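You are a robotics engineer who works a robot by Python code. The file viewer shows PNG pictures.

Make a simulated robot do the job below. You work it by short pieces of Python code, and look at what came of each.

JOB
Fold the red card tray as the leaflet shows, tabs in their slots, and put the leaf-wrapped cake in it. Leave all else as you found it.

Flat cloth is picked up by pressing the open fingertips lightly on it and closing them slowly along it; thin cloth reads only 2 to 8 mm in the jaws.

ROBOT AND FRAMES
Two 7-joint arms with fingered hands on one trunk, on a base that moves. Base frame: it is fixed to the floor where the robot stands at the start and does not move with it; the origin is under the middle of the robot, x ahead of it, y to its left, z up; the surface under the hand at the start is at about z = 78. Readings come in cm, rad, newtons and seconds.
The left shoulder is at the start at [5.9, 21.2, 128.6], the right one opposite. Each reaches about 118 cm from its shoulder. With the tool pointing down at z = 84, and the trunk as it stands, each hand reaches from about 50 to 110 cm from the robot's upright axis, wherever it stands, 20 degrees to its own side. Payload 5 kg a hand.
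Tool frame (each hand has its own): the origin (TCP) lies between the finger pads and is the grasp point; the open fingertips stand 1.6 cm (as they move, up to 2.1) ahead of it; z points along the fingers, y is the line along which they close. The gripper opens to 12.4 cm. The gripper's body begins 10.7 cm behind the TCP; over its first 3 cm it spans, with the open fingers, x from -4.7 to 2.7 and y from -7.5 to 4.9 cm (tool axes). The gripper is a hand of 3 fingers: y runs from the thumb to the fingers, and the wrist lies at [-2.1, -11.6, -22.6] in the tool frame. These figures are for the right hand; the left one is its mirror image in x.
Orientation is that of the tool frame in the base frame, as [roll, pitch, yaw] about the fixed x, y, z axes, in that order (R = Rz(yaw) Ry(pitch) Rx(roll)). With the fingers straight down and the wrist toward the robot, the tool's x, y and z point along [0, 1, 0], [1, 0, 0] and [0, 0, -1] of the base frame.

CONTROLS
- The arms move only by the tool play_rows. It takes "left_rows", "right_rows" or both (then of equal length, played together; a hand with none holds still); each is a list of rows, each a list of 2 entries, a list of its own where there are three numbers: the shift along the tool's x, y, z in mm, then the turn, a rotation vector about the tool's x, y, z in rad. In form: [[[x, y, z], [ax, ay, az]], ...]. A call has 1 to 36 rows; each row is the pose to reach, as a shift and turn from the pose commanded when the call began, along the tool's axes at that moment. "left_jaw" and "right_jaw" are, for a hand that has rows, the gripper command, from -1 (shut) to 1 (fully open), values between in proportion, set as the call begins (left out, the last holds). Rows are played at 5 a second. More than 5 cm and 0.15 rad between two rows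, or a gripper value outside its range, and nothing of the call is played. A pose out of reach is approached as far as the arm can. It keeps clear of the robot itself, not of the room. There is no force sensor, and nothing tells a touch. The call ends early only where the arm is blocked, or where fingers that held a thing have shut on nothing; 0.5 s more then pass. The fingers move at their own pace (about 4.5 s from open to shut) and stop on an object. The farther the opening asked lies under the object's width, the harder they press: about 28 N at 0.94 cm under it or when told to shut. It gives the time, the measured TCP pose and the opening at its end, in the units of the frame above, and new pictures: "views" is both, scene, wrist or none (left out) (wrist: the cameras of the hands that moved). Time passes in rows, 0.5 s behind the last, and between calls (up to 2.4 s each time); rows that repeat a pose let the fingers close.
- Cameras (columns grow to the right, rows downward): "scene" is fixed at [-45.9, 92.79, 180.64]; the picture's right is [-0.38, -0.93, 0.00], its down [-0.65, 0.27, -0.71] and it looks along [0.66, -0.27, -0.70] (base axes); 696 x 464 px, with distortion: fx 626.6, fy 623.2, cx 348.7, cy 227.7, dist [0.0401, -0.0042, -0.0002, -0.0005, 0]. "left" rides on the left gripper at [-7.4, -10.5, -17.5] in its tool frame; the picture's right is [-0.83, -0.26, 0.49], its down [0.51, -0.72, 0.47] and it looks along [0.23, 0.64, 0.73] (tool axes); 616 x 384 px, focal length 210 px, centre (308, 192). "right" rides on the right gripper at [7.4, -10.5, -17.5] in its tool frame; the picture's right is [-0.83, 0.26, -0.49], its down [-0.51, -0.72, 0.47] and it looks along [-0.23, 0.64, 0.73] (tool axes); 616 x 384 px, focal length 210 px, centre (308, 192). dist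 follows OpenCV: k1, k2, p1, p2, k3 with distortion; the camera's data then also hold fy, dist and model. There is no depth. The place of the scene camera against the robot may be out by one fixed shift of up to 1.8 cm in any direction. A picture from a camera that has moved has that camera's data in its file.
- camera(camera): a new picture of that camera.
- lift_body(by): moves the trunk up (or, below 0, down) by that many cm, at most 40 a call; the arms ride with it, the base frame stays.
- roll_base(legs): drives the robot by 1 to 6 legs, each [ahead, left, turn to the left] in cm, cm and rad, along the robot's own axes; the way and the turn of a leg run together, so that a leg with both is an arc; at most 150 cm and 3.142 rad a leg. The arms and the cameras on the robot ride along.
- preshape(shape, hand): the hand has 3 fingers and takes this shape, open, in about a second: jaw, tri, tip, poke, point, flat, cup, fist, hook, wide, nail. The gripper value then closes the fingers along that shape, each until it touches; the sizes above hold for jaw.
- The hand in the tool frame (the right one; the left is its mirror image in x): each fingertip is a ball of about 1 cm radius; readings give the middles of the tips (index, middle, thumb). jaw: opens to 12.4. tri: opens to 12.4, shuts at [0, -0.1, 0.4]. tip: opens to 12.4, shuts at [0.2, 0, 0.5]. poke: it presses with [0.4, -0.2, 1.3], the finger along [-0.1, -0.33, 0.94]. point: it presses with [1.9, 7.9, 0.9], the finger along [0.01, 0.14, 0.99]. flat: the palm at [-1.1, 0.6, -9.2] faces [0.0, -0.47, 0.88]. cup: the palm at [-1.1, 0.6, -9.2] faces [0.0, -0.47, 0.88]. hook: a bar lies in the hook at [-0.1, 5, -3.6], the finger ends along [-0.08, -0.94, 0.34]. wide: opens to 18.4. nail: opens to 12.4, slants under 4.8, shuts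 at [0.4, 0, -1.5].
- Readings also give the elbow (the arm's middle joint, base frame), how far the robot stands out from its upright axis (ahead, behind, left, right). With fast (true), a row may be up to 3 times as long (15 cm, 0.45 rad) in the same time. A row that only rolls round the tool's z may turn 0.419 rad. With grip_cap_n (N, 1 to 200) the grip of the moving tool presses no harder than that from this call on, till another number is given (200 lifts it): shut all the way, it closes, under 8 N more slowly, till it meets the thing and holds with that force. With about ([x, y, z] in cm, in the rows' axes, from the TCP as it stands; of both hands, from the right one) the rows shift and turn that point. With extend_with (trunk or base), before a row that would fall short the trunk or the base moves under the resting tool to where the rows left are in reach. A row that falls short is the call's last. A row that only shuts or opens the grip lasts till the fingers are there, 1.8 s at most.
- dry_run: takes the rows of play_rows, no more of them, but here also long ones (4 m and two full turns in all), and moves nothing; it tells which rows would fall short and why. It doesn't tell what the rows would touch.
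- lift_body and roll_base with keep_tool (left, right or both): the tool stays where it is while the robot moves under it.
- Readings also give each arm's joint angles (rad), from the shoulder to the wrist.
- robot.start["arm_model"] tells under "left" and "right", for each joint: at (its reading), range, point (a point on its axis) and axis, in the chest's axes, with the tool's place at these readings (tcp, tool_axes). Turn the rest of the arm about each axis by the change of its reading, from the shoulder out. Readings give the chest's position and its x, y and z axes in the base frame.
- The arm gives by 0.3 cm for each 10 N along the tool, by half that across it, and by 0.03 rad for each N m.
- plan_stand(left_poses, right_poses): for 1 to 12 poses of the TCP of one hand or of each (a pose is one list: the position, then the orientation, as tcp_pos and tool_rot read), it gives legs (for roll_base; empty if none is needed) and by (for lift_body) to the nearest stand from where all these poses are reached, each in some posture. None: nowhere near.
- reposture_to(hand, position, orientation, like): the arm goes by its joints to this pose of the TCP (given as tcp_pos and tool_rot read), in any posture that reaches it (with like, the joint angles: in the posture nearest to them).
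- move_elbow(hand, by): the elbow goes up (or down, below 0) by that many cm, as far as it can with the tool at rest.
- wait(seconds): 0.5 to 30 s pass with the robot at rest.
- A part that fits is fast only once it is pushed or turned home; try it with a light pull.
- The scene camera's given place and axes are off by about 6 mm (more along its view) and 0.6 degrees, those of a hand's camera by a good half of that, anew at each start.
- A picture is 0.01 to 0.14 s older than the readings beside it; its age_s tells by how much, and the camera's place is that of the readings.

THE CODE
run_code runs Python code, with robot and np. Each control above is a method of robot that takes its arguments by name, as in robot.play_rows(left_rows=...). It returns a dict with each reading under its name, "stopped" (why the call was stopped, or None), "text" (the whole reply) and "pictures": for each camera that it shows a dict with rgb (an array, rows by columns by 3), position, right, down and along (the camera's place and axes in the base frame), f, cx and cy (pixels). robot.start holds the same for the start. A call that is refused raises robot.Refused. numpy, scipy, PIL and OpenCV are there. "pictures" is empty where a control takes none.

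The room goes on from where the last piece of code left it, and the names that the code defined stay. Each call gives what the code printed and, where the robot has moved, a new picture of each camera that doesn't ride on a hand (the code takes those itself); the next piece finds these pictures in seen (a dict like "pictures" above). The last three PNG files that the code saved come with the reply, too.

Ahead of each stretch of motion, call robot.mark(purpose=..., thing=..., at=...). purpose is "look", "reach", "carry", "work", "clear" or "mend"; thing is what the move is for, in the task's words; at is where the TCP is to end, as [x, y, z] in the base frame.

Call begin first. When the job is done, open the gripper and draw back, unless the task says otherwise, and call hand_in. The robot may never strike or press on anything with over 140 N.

Request:
begin()

```text
The code runs in /workdir/runs/start0.
t: 0.0
left_tcp_pos: [41.36, 43.65, 91.38]
left_tool_rot: [-3.141, 0.0, 1.571]
left_gripper_width: 12.36
left_shape: jaw
left_fingertips: [[-0.87, 7.03, 0.39], [1.63, 7.08, 0.47], [0.0, -7.17, 0.21]]
left_joint angles: [-0.127, 0.649, 0.6, 2.47, 0.808, -1.422, 0.197]
left_elbow: [-10.14, 51.73, 95.34]
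right_tcp_pos: [59.35, 9.39, 97.16]
right_tool_rot: [-3.141, 0.0, 1.57]
right_gripper_width: 12.37
right_shape: jaw
right_fingertips: [[0.87, 7.09, 0.4], [-1.61, 7.15, 0.48], [-0.07, -7.14, 0.22]]
right_joint angles: [0.904, 0.003, -0.724, 2.119, -0.099, -2.011, 0.677]
right_elbow: [31.47, -19.17, 88.14]
trunk travel left (down, up): [-47.6, 8.7]
robot x, y, heading: [0.36, -0.07, 0.001]
stands out: [68.9, 26.0, 60.8, 29.2]
chest position: [4.02, -0.04, 129.41]
chest axes: [[0.9219, 0.0, -0.3874], [0.0, 1.0, 0.0], [0.3874, 0.0, 0.9219]]
at 0 s; pictures: scene
```

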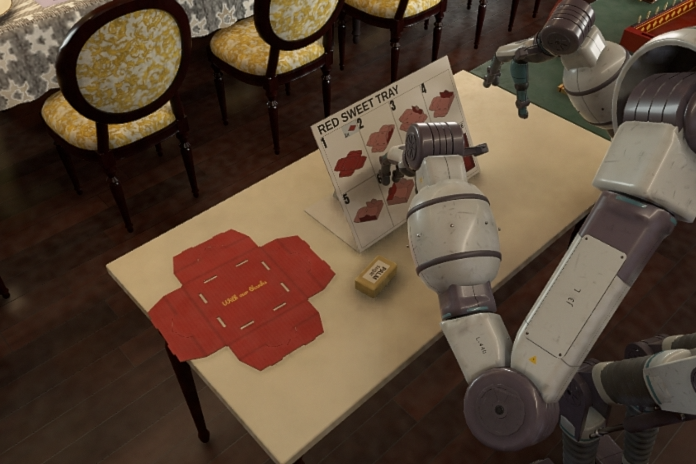

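```python
from PIL import Image
import cv2
print(robot.start.keys())
print(robot.start['text'])
def save(p,name,s=2):
    im=Image.fromarray(p['rgb']); im=im.resize((im.width*s,im.height*s),Image.LANCZOS); im.save(name)
P={}
for c in ['scene','left','right']:
    r=robot.camera(camera=c); P[c]=r['pictures'][c]; save(P[c],c+'.png')
    print({k:v for k,v in P[c].items() if k!='rgb'})
print(robot.start['arm_model'])
```

```text
dict_keys(['stopped', 'text', 't', 'left_tcp_pos', 'left_tool_rot', 'left_gripper_width', 'left_shape', 'left_fingertips', 'left_joint angles', 'left_elbow', 'right_tcp_pos', 'right_tool_rot', 'right_gripper_width', 'right_shape', 'right_fingertips', 'right_joint angles', 'right_elbow', 'trunk travel left (down, up)', 'robot x, y, heading', 'stands out', 'chest position', 'chest axes', 'pictures', 'arm_model'])
t: 0.0
left_tcp_pos: [41.36, 43.65, 91.38]
left_tool_rot: [-3.141, 0.0, 1.571]
left_gripper_width: 12.36
left_shape: jaw
left_fingertips: [[-0.87, 7.03, 0.39], [1.63, 7.08, 0.47], [0.0, -7.17, 0.21]]
left_joint angles: [-0.127, 0.649, 0.6, 2.47, 0.808, -1.422, 0.197]
left_elbow: [-10.14, 51.73, 95.34]
right_tcp_pos: [59.35, 9.39, 97.16]
right_tool_rot: [-3.141, 0.0, 1.57]
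right_gripper_width: 12.37
right_shape: jaw
right_fingertips: [[0.87, 7.09, 0.4], [-1.61, 7.15, 0.48], [-0.07, -7.14, 0.22]]
right_joint angles: [0.904, 0.003, -0.724, 2.119, -0.099, -2.011, 0.677]
right_elbow: [31.47, -19.17, 88.14]
trunk travel left (down, up): [-47.6, 8.7]
robot x, y, heading: [0.36, -0.07, 0.001]
stands out: [68.9, 26.0, 60.8, 29.2]
chest position: [4.02, -0.04, 129.41]
chest axes: [[0.9219, 0.0, -0.3874], [0.0, 1.0, 0.0], [0.3874, 0.0, 0.9219]]
{'position': array([-45.9 ,  92.79, 180.64]), 'right': array([-0.379 , -0.9254,  0.    ]), 'down': array([-0.6475,  0.2652, -0.7144]), 'along': array([ 0.6611, -0.2708, -0.6997]), 'f': 626.6, 'cx': 348.7, 'cy': 227.7, 'fy': 623.2, 'dist': array([ 0.0401, -0.0042, -0.0002, -0.0005,  0.    ]), 'model': 'radial', 'age_s': 0.089}
{'position': array([ 30.81,  36.25, 108.72]), 'right': array([-0.2625, -0.8298, -0.4925]), 'down': array([-0.7219,  0.5076, -0.4704]), 'along': array([ 0.6404,  0.2319, -0.7322]), 'f': 209.9, 'cx': 308.0, 'cy': 192.0, 'age_s': 0.101}
{'position': array([ 48.87,  16.84, 114.73]), 'right': array([ 0.2611, -0.8301,  0.4926]), 'down': array([-0.7211, -0.507 , -0.4722]), 'along': array([ 0.6418, -0.2319, -0.731 ]), 'f': 209.9, 'cx': 308.0, 'cy': 192.0, 'age_s': 0.089}
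{'left': {'at': [-0.12689, 0.64909, 0.60004, 2.46999, 0.80721, -1.42297, 0.1967], 'range': [[-1.15192, 2.96706], [-0.40143, 2.56563], [-2.56563, 2.56563], [0.03491, 2.51327], [-2.86234, 2.86234], [-2.00713, 2.00713], [-3.00197, 3.00197]], 'point': [[2.0, 12.8, 0.0], [2.0, 21.17, 0.0], [0.55, 29.85, -11.34], [0.27, 51.71, -36.96], [11.16, 51.59, -27.27], [29.64, 45.79, -4.32], [34.39, 45.79, -7.09]], 'axis': [[0.0, -1.0, 0.0], [0.992, 0.0, -0.1266], [0.1008, -0.6045, 0.7902], [0.497, -0.6574, -0.5664], [-0.6152, 0.1933, -0.7643], [-0.0984, -0.9807, -0.1689], [-0.8642, 0.0, 0.5031]], 'slides': [False, False, False, False, False, False, False], 'tcp': [49.05, 43.65, -20.62], 'tool_axes': [[0.0, 1.0, -0.0001], [0.9219, 0.0, 0.3874], [0.3874, -0.0001, -0.9219]]}, 'right': {'at': [0.90356, 0.00367, -0.72449, 2.11866, -0.09948, -2.00992, 0.67789], 'range': [[-1.15192, 2.96706], [-0.40143, 2.56563], [-2.56563, 2.56563], [0.03491, 2.51327], [-2.86234, 2.86234], [-2.00713, 2.00713], [-3.00197, 3.00197]], 'point': [[2.0, -12.79, 0.0], [2.0, -21.17, 0.0], [13.27, -21.23, -8.88], [41.25, -18.97, -27.5], [44.36, -9.72, -16.66], [44.01, 7.32, 8.06], [48.76, 7.32, 5.29]], 'axis': [[0.0, -1.0, 0.0], [-0.6188, 0.0, -0.7856], [0.7856, -0.0037, -0.6188], [0.4079, -0.7489, 0.5223], [-0.0119, 0.5677, 0.8232], [0.3153, -0.7791, 0.5418], [0.8639, -0.0007, -0.5036]], 'slides': [False, False, False, False, False, False, False], 'tcp': [63.41, 9.44, -8.26], 'tool_axes': [[0.0007, 1.0, -0.0001], [0.9221, -0.0006, 0.3869], [0.3869, -0.0004, -0.9221]]}}
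at 0 s; pictures: scene.png, left.png, right.png
```

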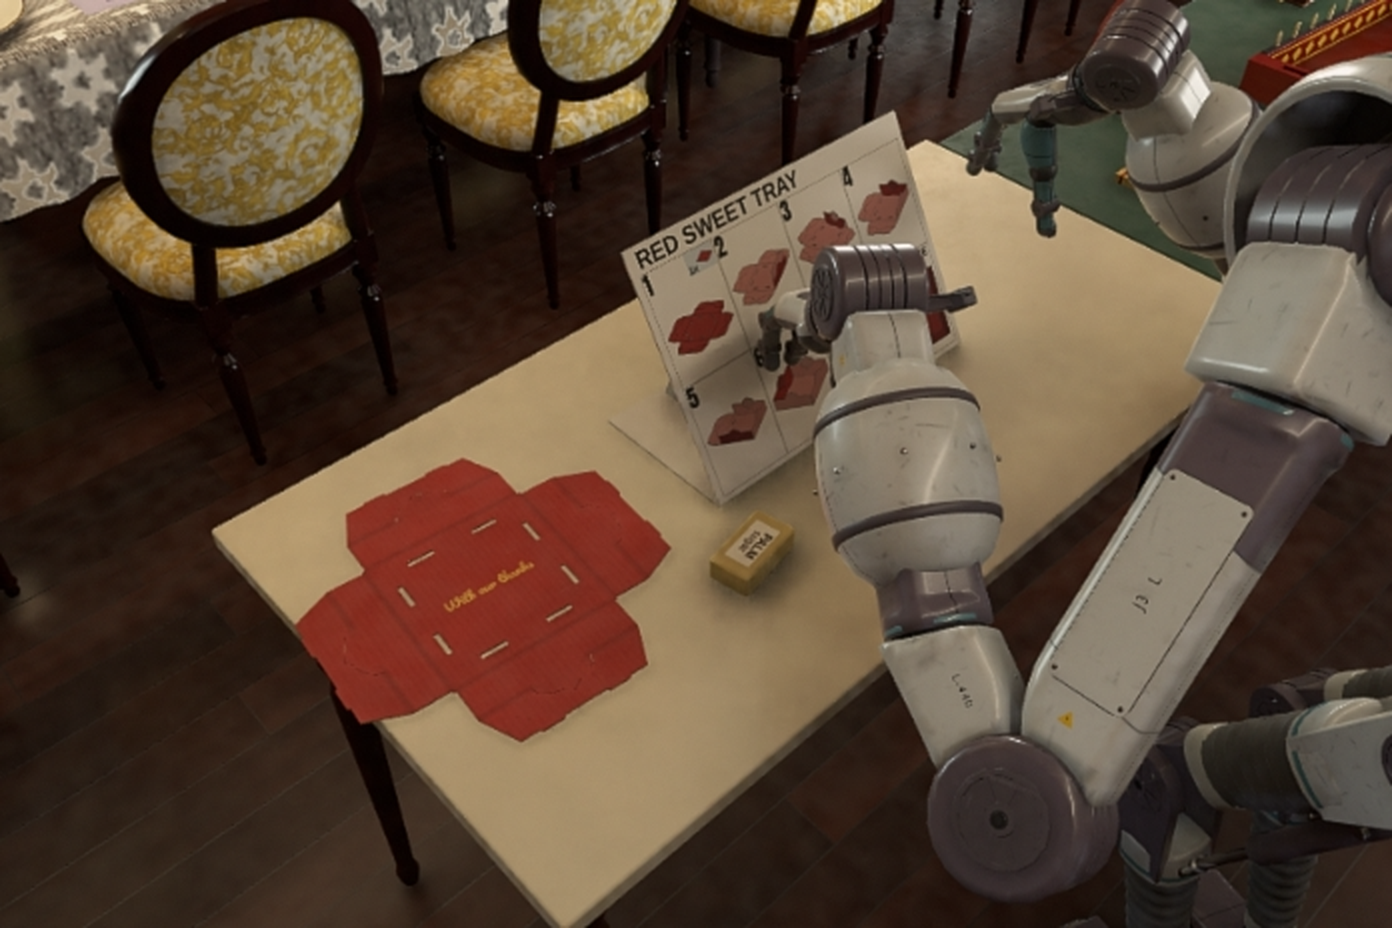

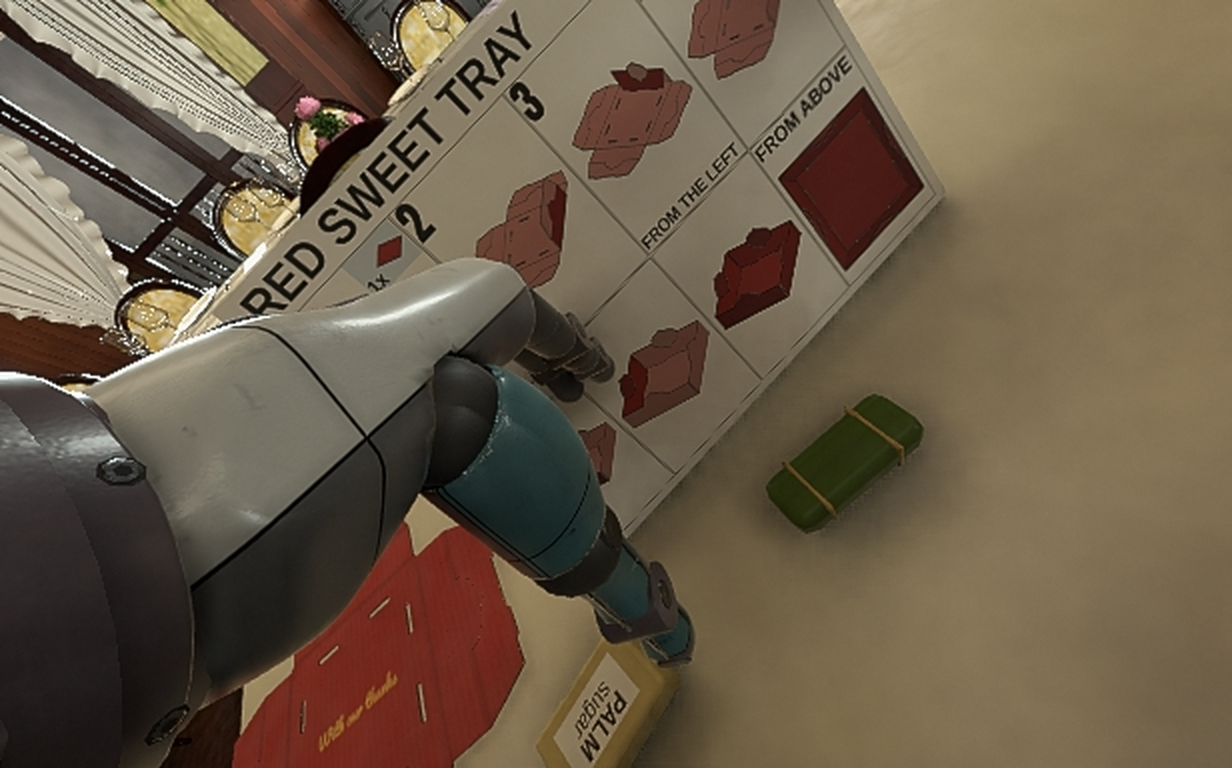

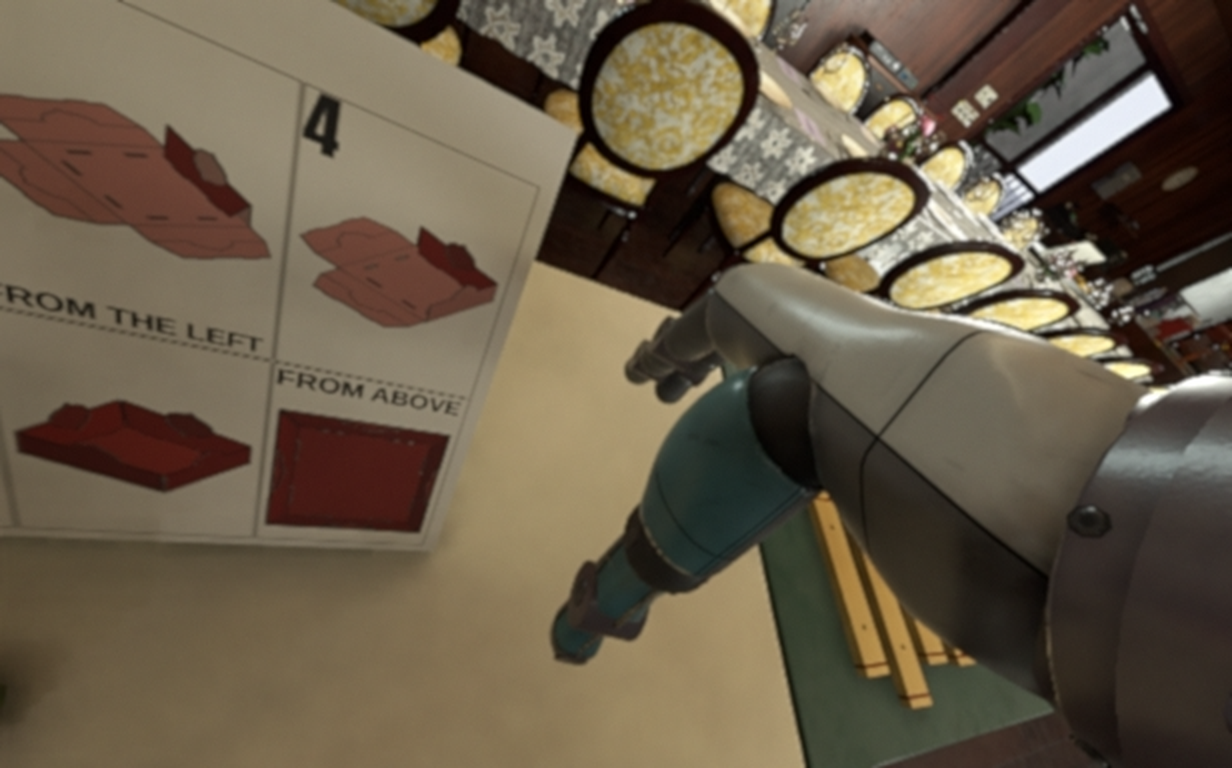

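```python
from scipy.spatial.transform import Rotation as Rot
def proj(p,X):
    X=np.asarray(X,float); d=X-p['position']
    x=d@p['right']; y=d@p['down']; z=d@p['along']
    x=x/z;y=y/z
    if 'dist' in p:
        k1,k2,p1,p2,k3=p['dist']; r2=x*x+y*y; k=1+k1*r2+k2*r2*r2+k3*r2**3
        x,y=x*k+2*p1*x*y+p2*(r2+2*x*x), y*k+p1*(r2+2*y*y)+2*p2*x*y
    return np.stack([p['f']*x+p['cx'], p.get('fy',p['f'])*y+p['cy']],-1)
def ray(p,u,v):
    x=(u-p['cx'])/p['f']; y=(v-p['cy'])/p.get('fy',p['f'])
    if 'dist' in p:
        q=cv2.undistortPoints(np.array([[[x,y]]],float),np.eye(3),np.array(p['dist']))[0,0]; x,y=q
    d=x*p['right']+y*p['down']+p['along']; return d/np.linalg.norm(d)
def onz(p,u,v,z=78):
    d=ray(p,u,v); t=(z-p['position'][2])/d[2]; return p['position']+t*d
def tri(obs):
    A=np.zeros((3,3));b=np.zeros(3)
    for p,u,v in obs:
        d=ray(p,u,v);M=np.eye(3)-np.outer(d,d);A+=M;b+=M@p['position']
    X=np.linalg.solve(A,b)
    return X,[float(np.linalg.norm(np.cross(X-p['position'],ray(p,u,v)))) for p,u,v in obs]
def avgcam(c,n=8):
    ps=[robot.camera(camera=c)['pictures'][c] for i in range(n)]
    p=dict(ps[0]); p['rgb']=np.mean([q['rgb'].astype(float) for q in ps],0).round().astype(np.uint8); return p
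def plane_view(p,O,U,V,W,H,s=20,gain=1.0):
    # O top-left, U right, V down, in cm
    uu,vv=np.meshgrid(np.arange(int(W*s))/s,np.arange(int(H*s))/s)
    X=np.asarray(O)+uu[...,None]*np.asarray(U)+vv[...,None]*np.asarray(V)
    q=proj(p,X).astype(np.float32)
    im=cv2.remap(p['rgb'],q[...,0],q[...,1],cv2.INTER_CUBIC)
    return np.clip(im*gain,0,255).astype(np.uint8)
def top(p,x0,x1,y0,y1,z=78,s=20,gain=1.3,grid=5):
    im=plane_view(p,[x1,y1,z],[0,-1,0],[-1,0,0],y1-y0,x1-x0,s,gain).copy()
    if grid:
        for x in np.arange(np.ceil(x0/grid)*grid,x1,grid):
            for y in np.arange(np.ceil(y0/grid)*grid,y1,grid):
                cv2.drawMarker(im,(int((y1-y)*s),int((x1-x)*s)),(0,255,255),cv2.MARKER_CROSS,6,1)
            cv2.putText(im,'%d'%x,(2,int((x1-x)*s)),0,0.45,(0,255,255),1)
        for y in np.arange(np.ceil(y0/grid)*grid,y1,grid): cv2.putText(im,'%d'%y,(int((y1-y)*s),12),0,0.45,(0,255,255),1)
    return im
def crop(p,u0,v0,u1,v1,s,name,gain=1.0):
    im=np.clip(p['rgb'][v0:v1,u0:u1].astype(float)*gain,0,255).astype(np.uint8)
    Image.fromarray(im).resize(((u1-u0)*s,(v1-v0)*s),Image.BICUBIC).save(name)
S0=avgcam('scene');L0=avgcam('left');R0=avgcam('right')
Image.fromarray(top(S0,20,75,45,100,s=22)).save('a.png')
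crop(S0,140,220,345,380,7,'b.png',1.6)
crop(L0,220,0,480,250,5,'c.png',1.6)
```

```text
at 0 s; pictures: a.png, b.png, c.png
```

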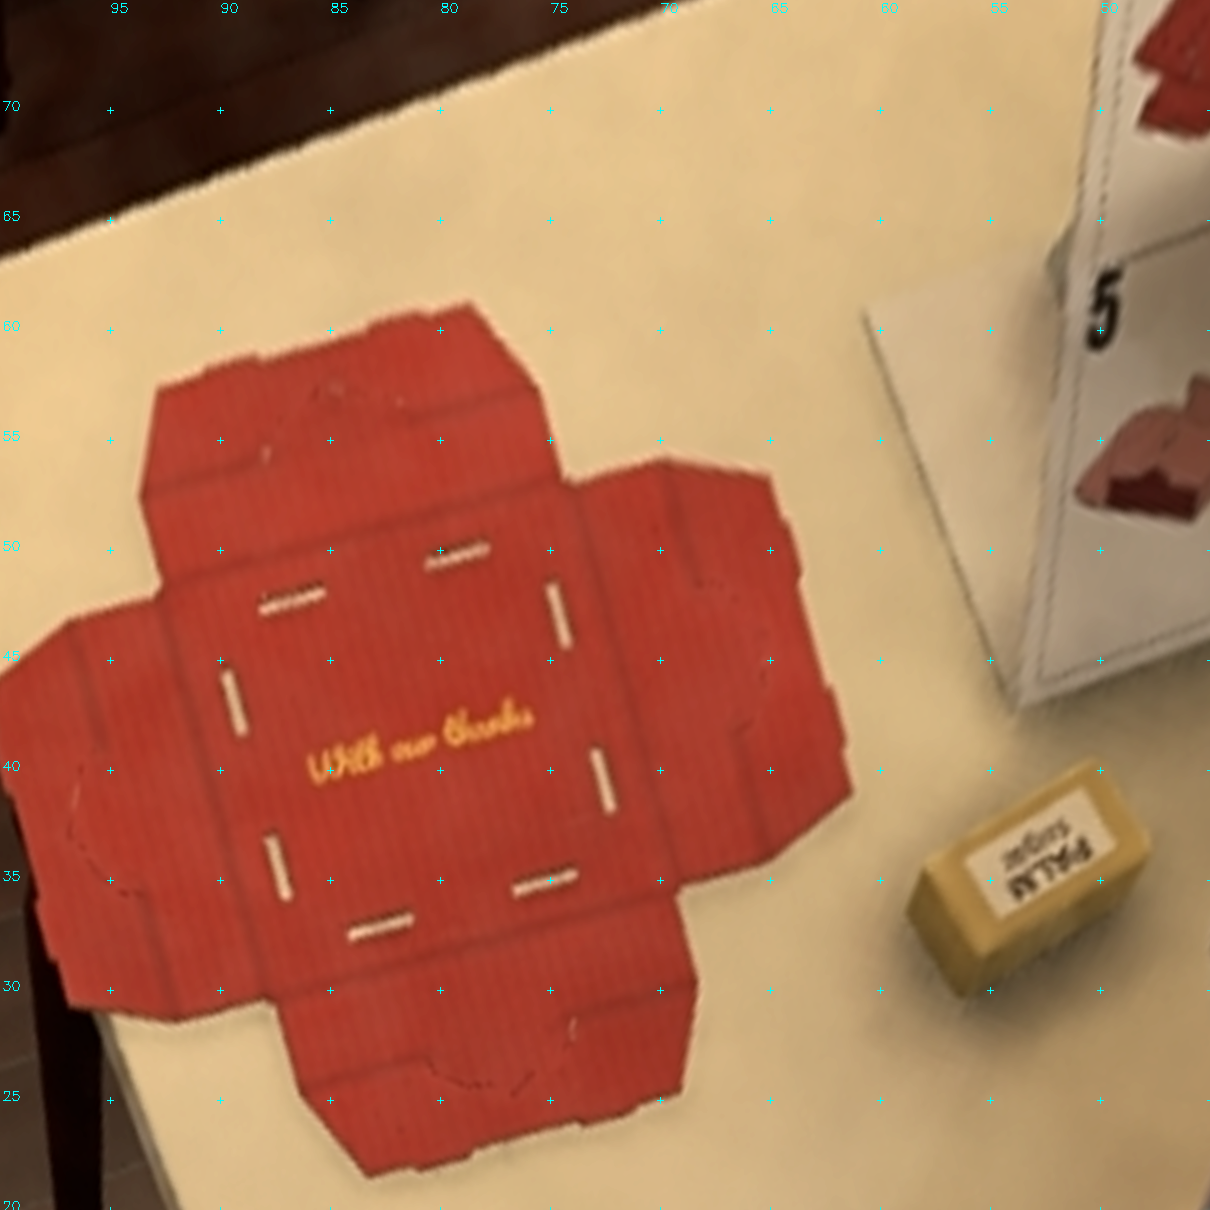

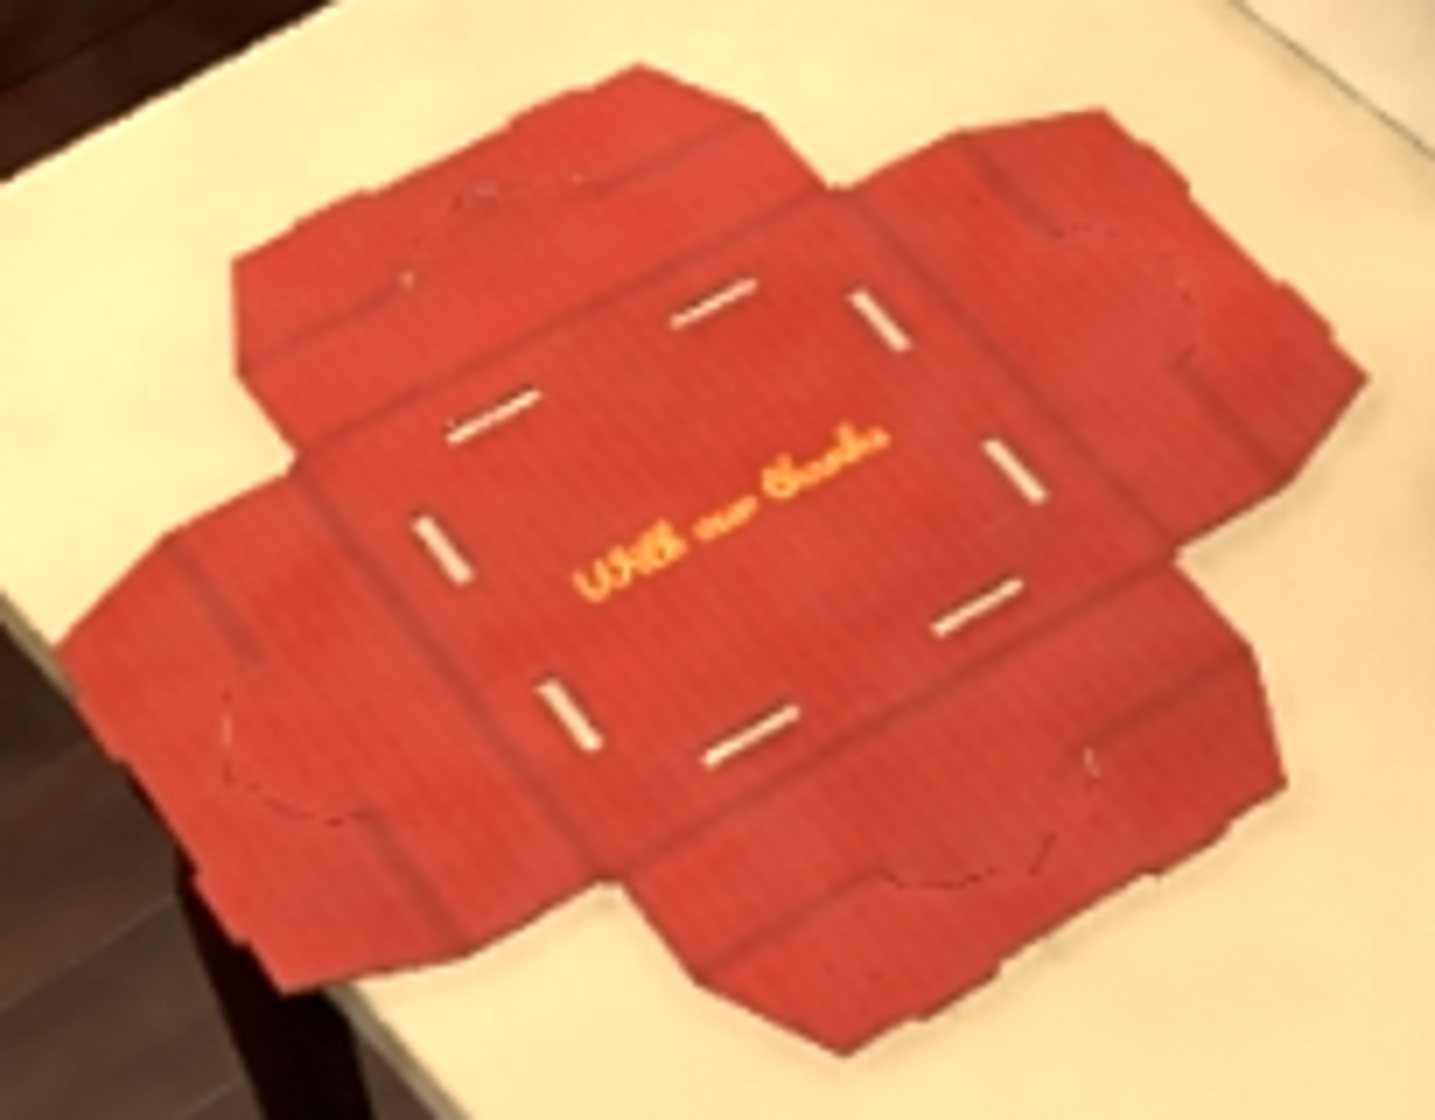

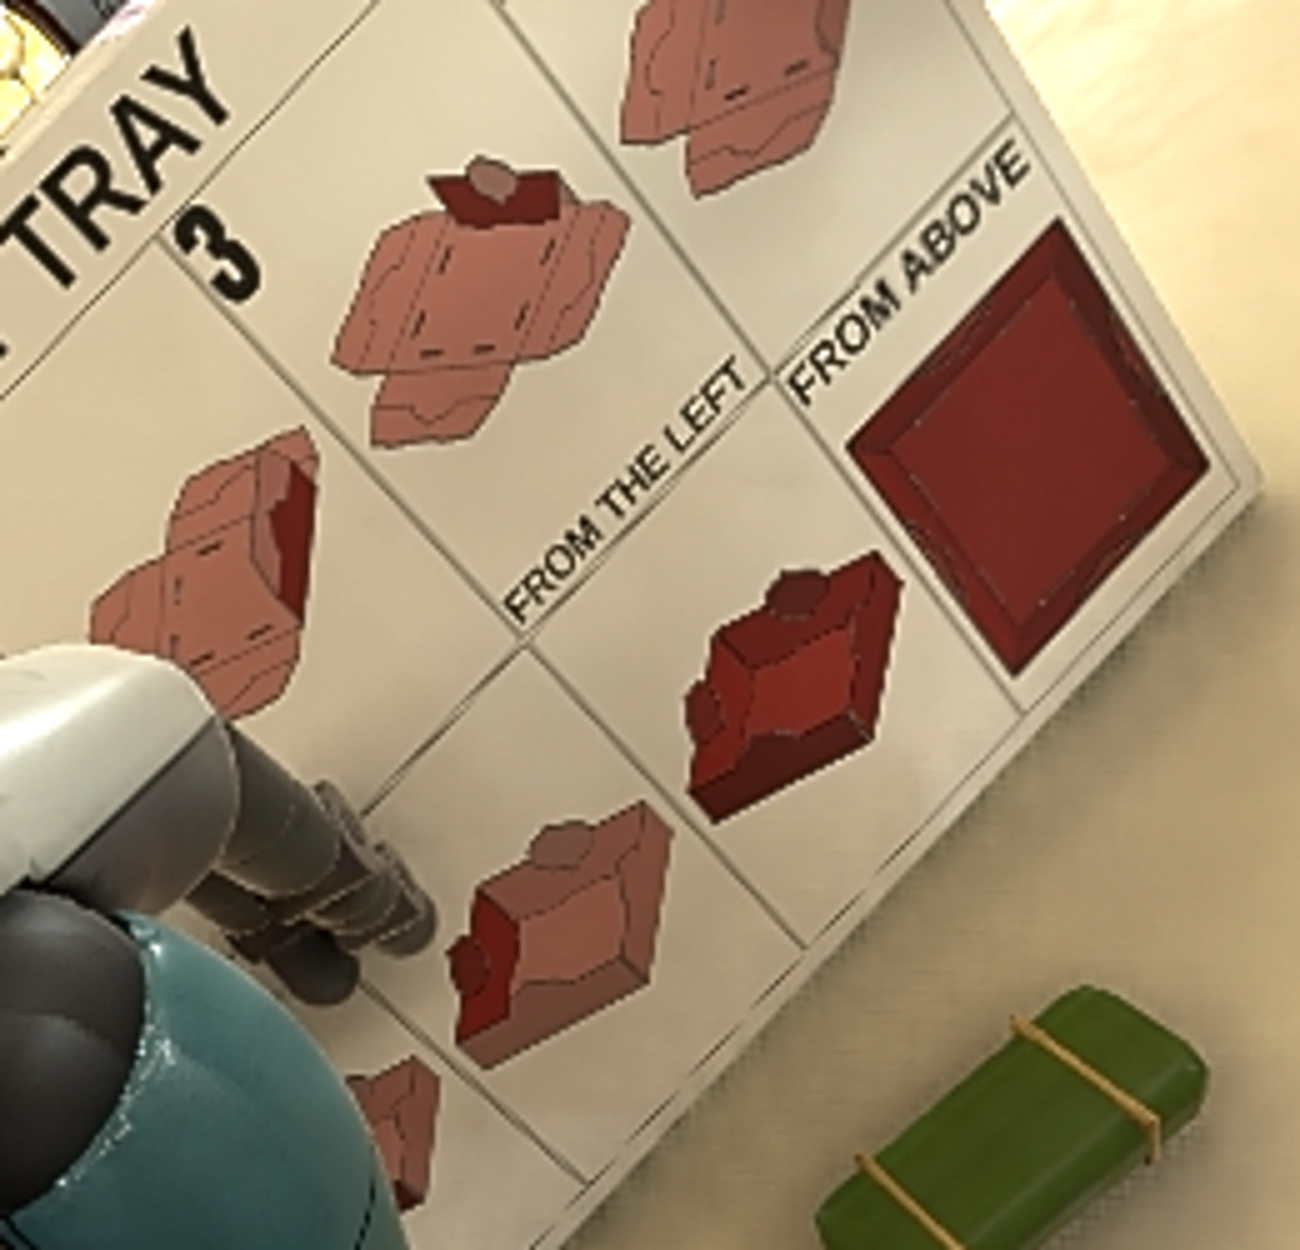

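```python
TR,e=tri([(S0,447,55.5),(R0,289,66)]);print(TR,e)
BR,e=tri([(S0,480,173),(R0,215,274.5),(L0,473,97)]);print(BR,e)
BL=onz(S0,360,252,78.3);print(BL)
U=(BR-BL);W=np.linalg.norm(U);U/=W;V=BR-TR;H=np.linalg.norm(V);V/=H;print(W,H,U,V)
O=BL-V*H
for p,n in((S0,'a'),(L0,'b'),(R0,'c')):
    Image.fromarray(plane_view(p,O-U-V,U,V,W+2,H+2,38,1.6)).save(n+'.png')
```

```text
[ 70.64110592  19.78620022 104.9909367 ] [0.4209039107407032, 0.4209039107406899]
[56.4379168 14.6542595 78.4796974] [0.04467024969173945, 0.24299213242604634, 0.24700071704363097]
[42.5795226  53.80553442 78.3       ]
41.5320323191422 30.51087028955145 [ 0.33367965 -0.9426766   0.00432672] [-0.46551242 -0.1682004  -0.86891128]
at 0 s; pictures: a.png, b.png, c.png
```

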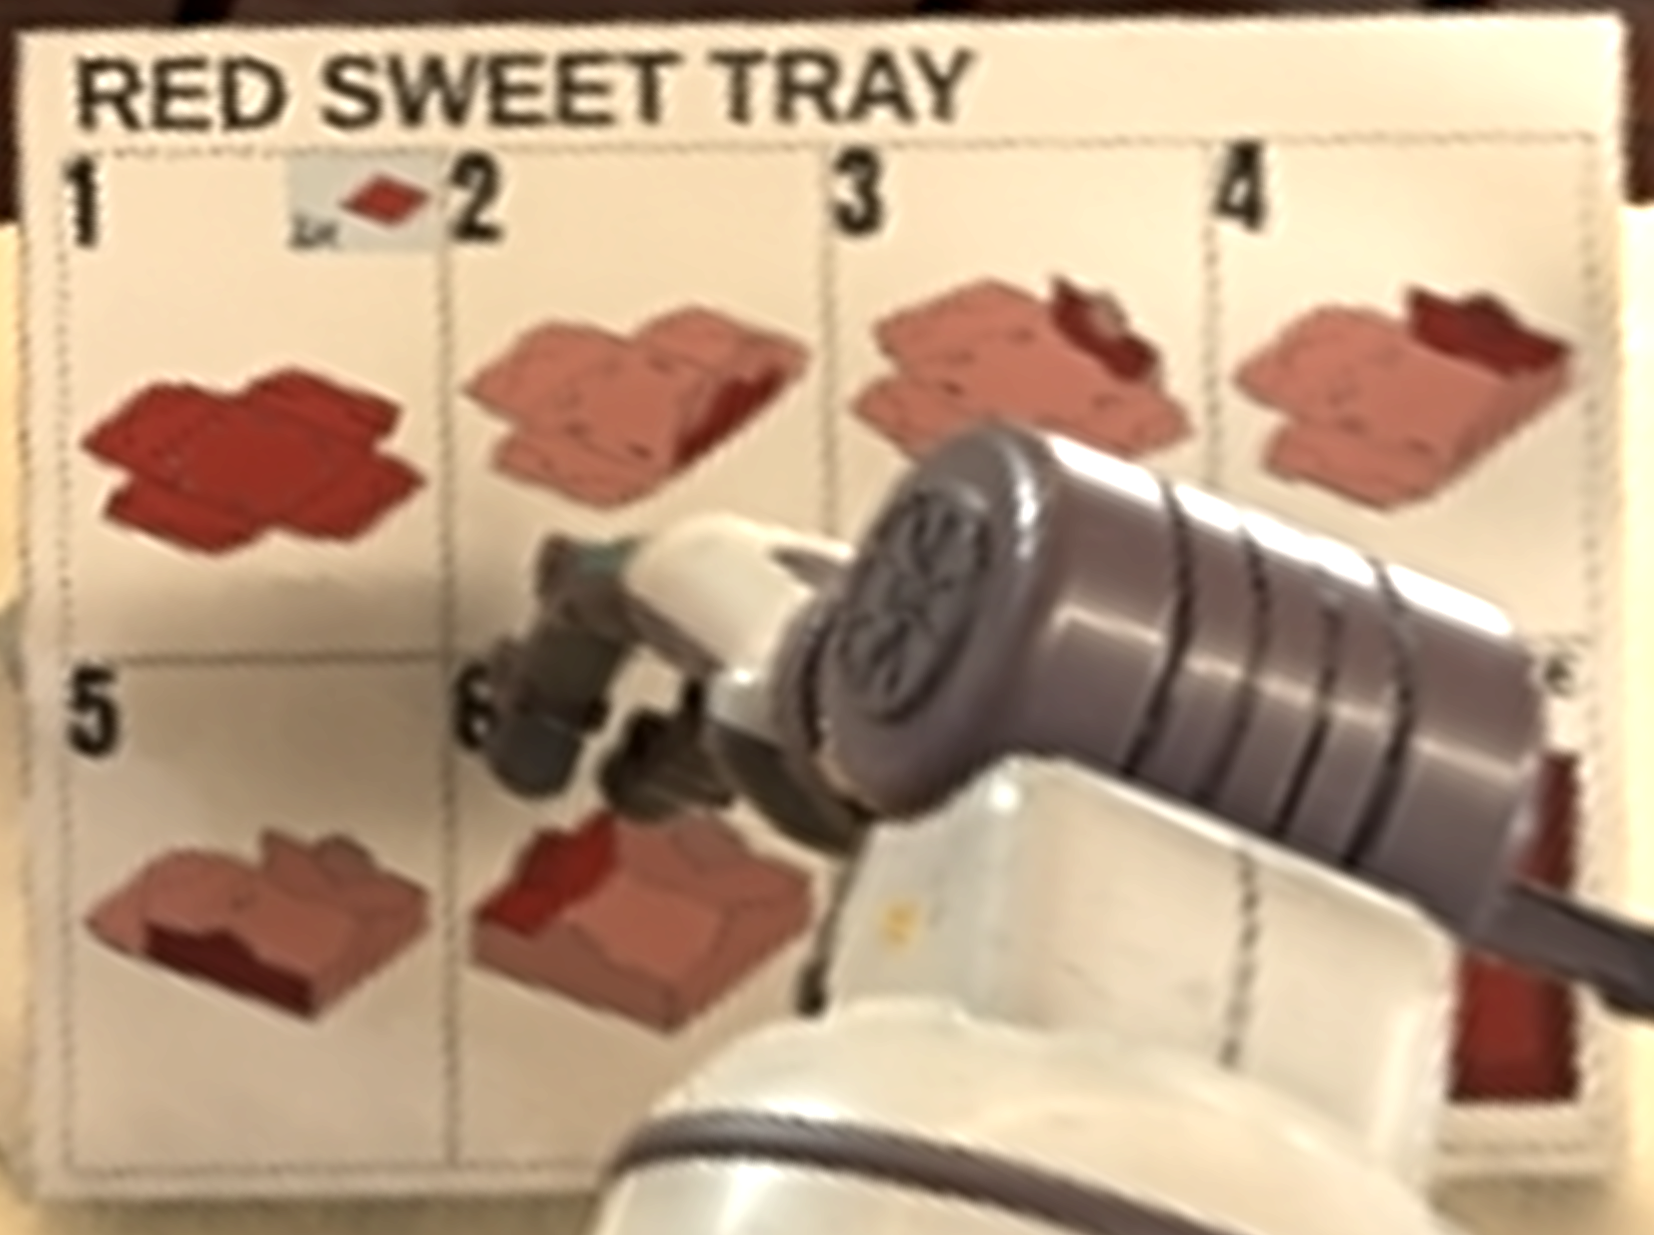

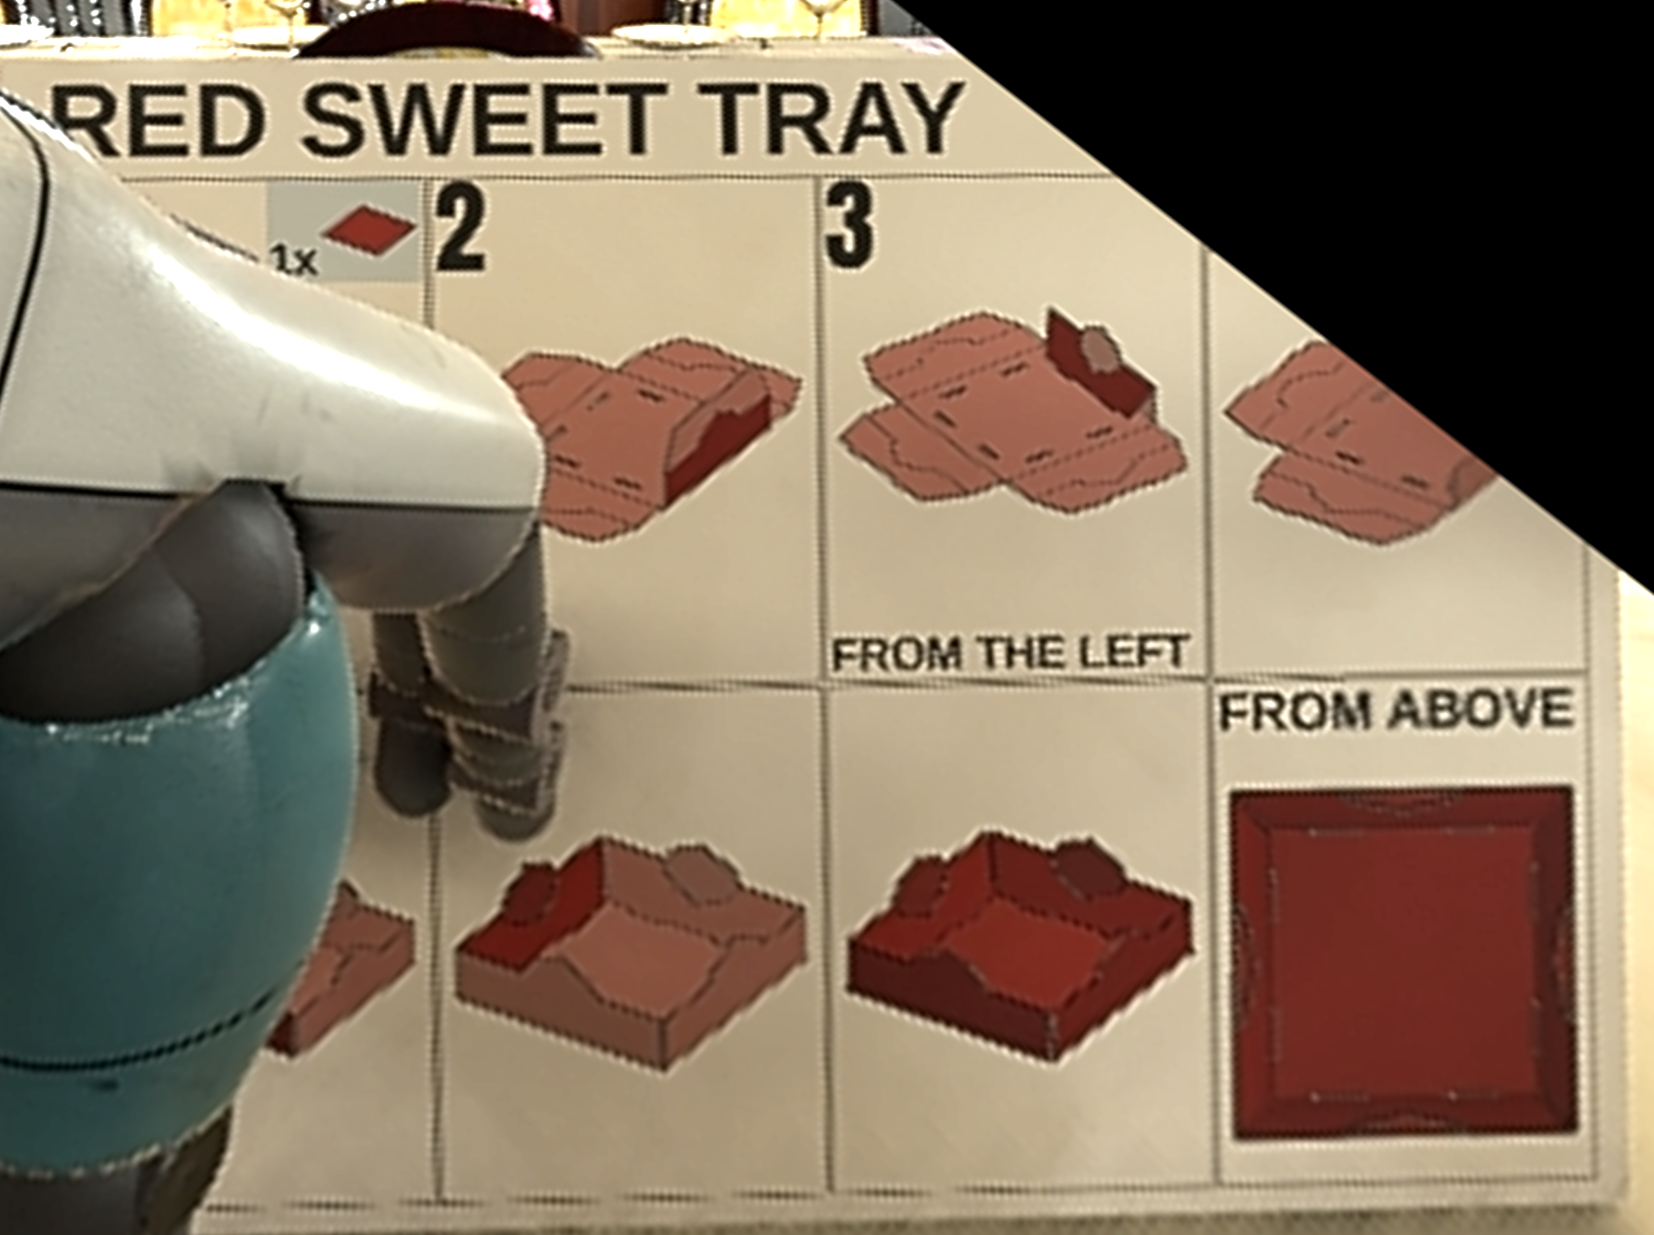

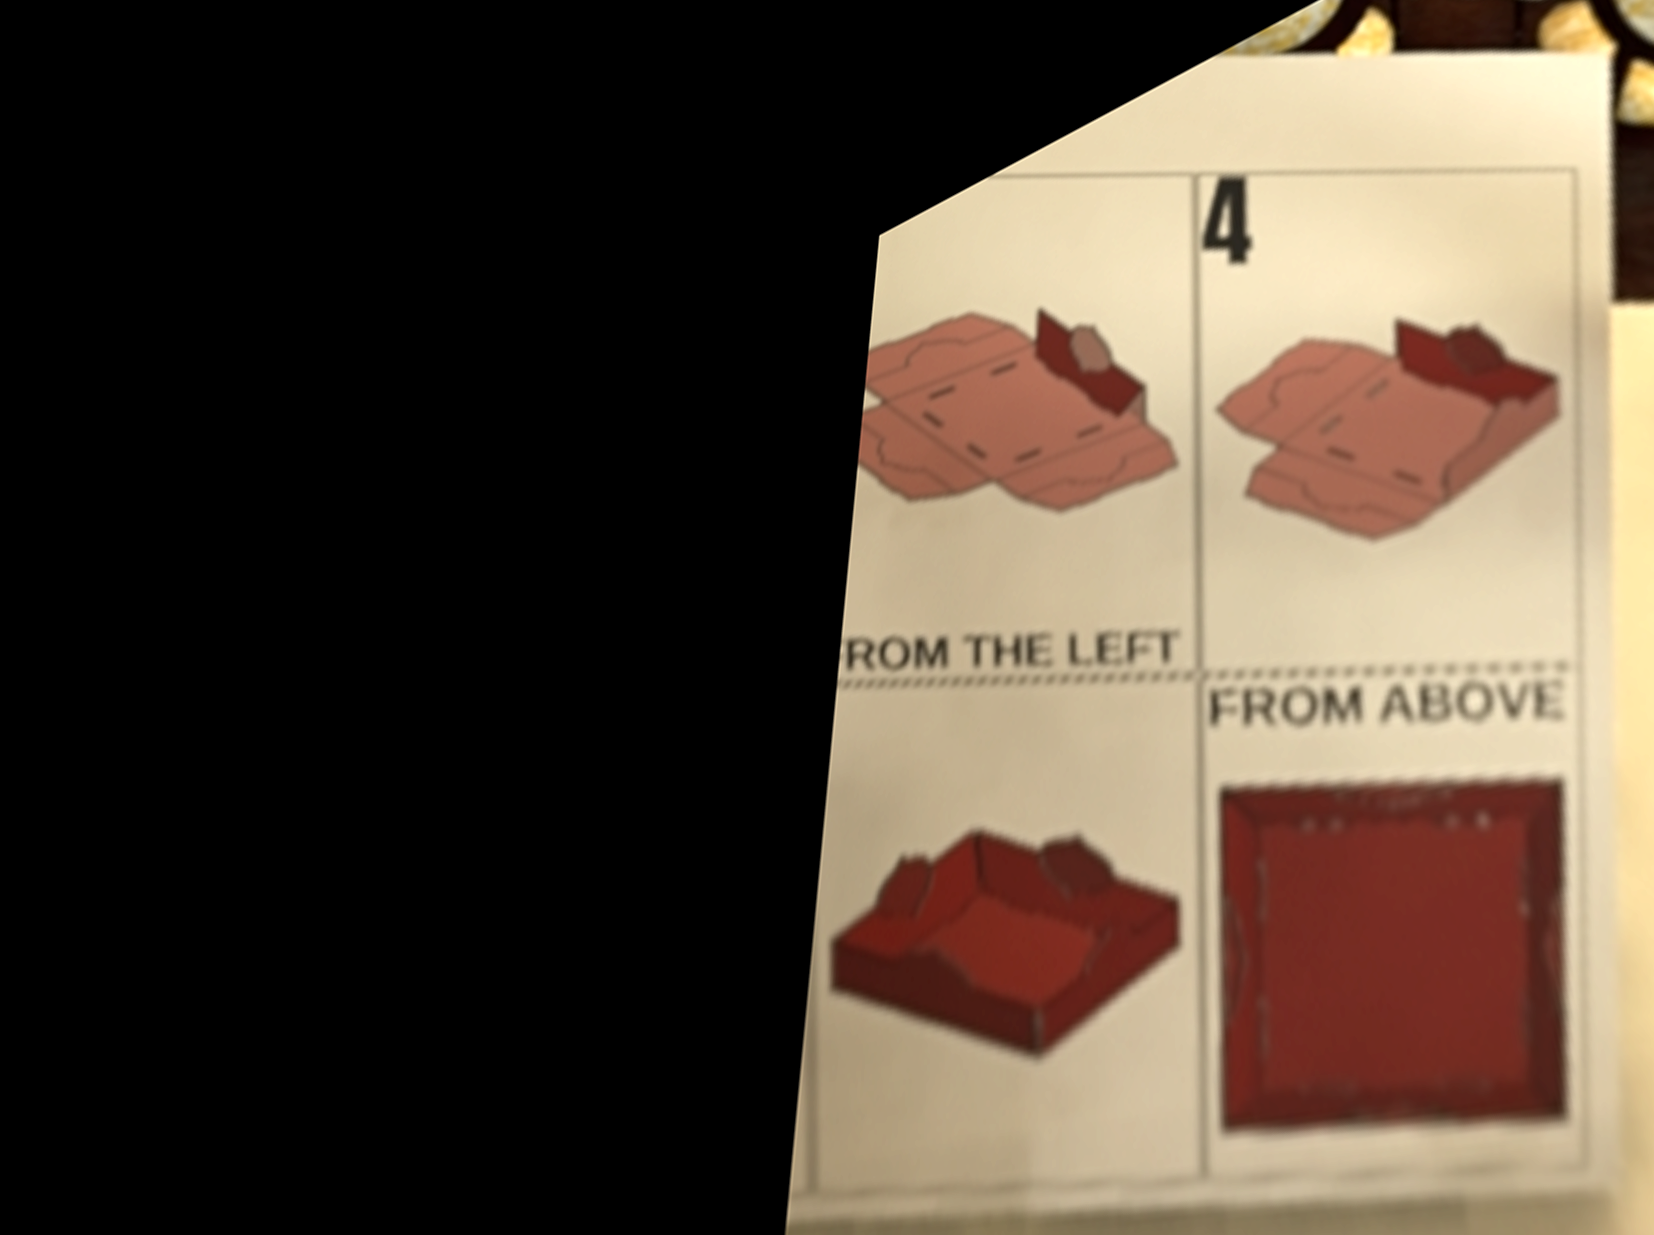

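```python
from scipy.optimize import least_squares
for n,(u,v) in dict(farL=(106,266),nearL=(283,463),farR=(462,70),nearmid=(440,331),nearR=(592,205)).items(): print(n,onz(S0,u,v))
def c7(X,Y): return (140+(X+.5)/7-.5,220+(Y+.5)/7-.5)
# walls: k=0 far(+x), 1 left(+y), 2 near, 3 right ; t positive = CCW side
obs={0:dict(o_p=(240,375),o_m=(762,115),i_p=(233,262),i_m=(640,63),s_p=(493,417),s_m=(713,304)),
     3:dict(o_p=(957,132),i_p=(1103,108),i_m=(1368,378),o_m=(1290,485),s_p=(880,320),s_m=(1016,471)),
     2:dict(o_p=(1252,648),i_p=(1287,783),i_m=(845,1057),o_m=(697,982),s_p=(978,607),s_m=(751,736)),
     1:dict(o_p=(465,957),i_p=(285,995),i_m=(55,650),o_m=(167,535),s_p=(570,715),s_m=(443,550))}
def res(x,pr=False):
    cx,cy,ph,h,a,b,wo,wi,sd,st=x[:10]; out=[]
    for k,o in obs.items():
        t1,t2=x[10:12]
        n=np.array([np.cos(ph+k*np.pi/2),np.sin(ph+k*np.pi/2),0]);t=np.array([-n[1],n[0],0]);z=np.array([0,0,1.]);C=np.array([cx,cy,78.15])
        for key,px in o.items():
            s=1 if key[-1]=='p' else -1
            if key[0]=='s': X=C+n*sd+t*s*st
            else:
                X=C+n*(h+a*np.cos(t1))+z*a*np.sin(t1)
                if key[0]=='o': X=X+t*s*wo
                else: X=X+n*b*np.cos(t2)+z*b*np.sin(t2)+t*s*wi
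            out+=list(proj(S0,X)-c7(*px))
    out.append((h-9.6)*10)
    return np.array(out)
f=least_squares(res,[41,81,.25,9.6,4.3,4.6,9.3,7.3,7.6,3.9,0,0]);print(f.x.round(3),np.abs(f.fun).max(),f.fun.std())
Image.fromarray(top(L0,20,75,45,100,s=22)).save('a.png')
Image.fromarray(top(S0,-20,110,-40,130,s=8,grid=10)).save('b.png')
```

```text
farL [ 60.05818687 106.80563137  78.        ]
nearL [ 2.61969663 84.85060329 78.        ]
farR [103.44220279  -6.84676565  78.        ]
nearmid [16.69564352 47.42047647 78.        ]
nearR [36.07283143 -4.35958889 78.        ]
[ 4.1141e+01  8.0970e+01  2.6300e-01  9.6000e+00  4.3450e+00  4.4820e+00
  9.3690e+00  7.3940e+00  7.6480e+00  3.8760e+00  1.0000e-02 -4.0000e-03] 0.49555618620269115 0.22207065964601863
at 0 s; pictures: a.png, b.png
```

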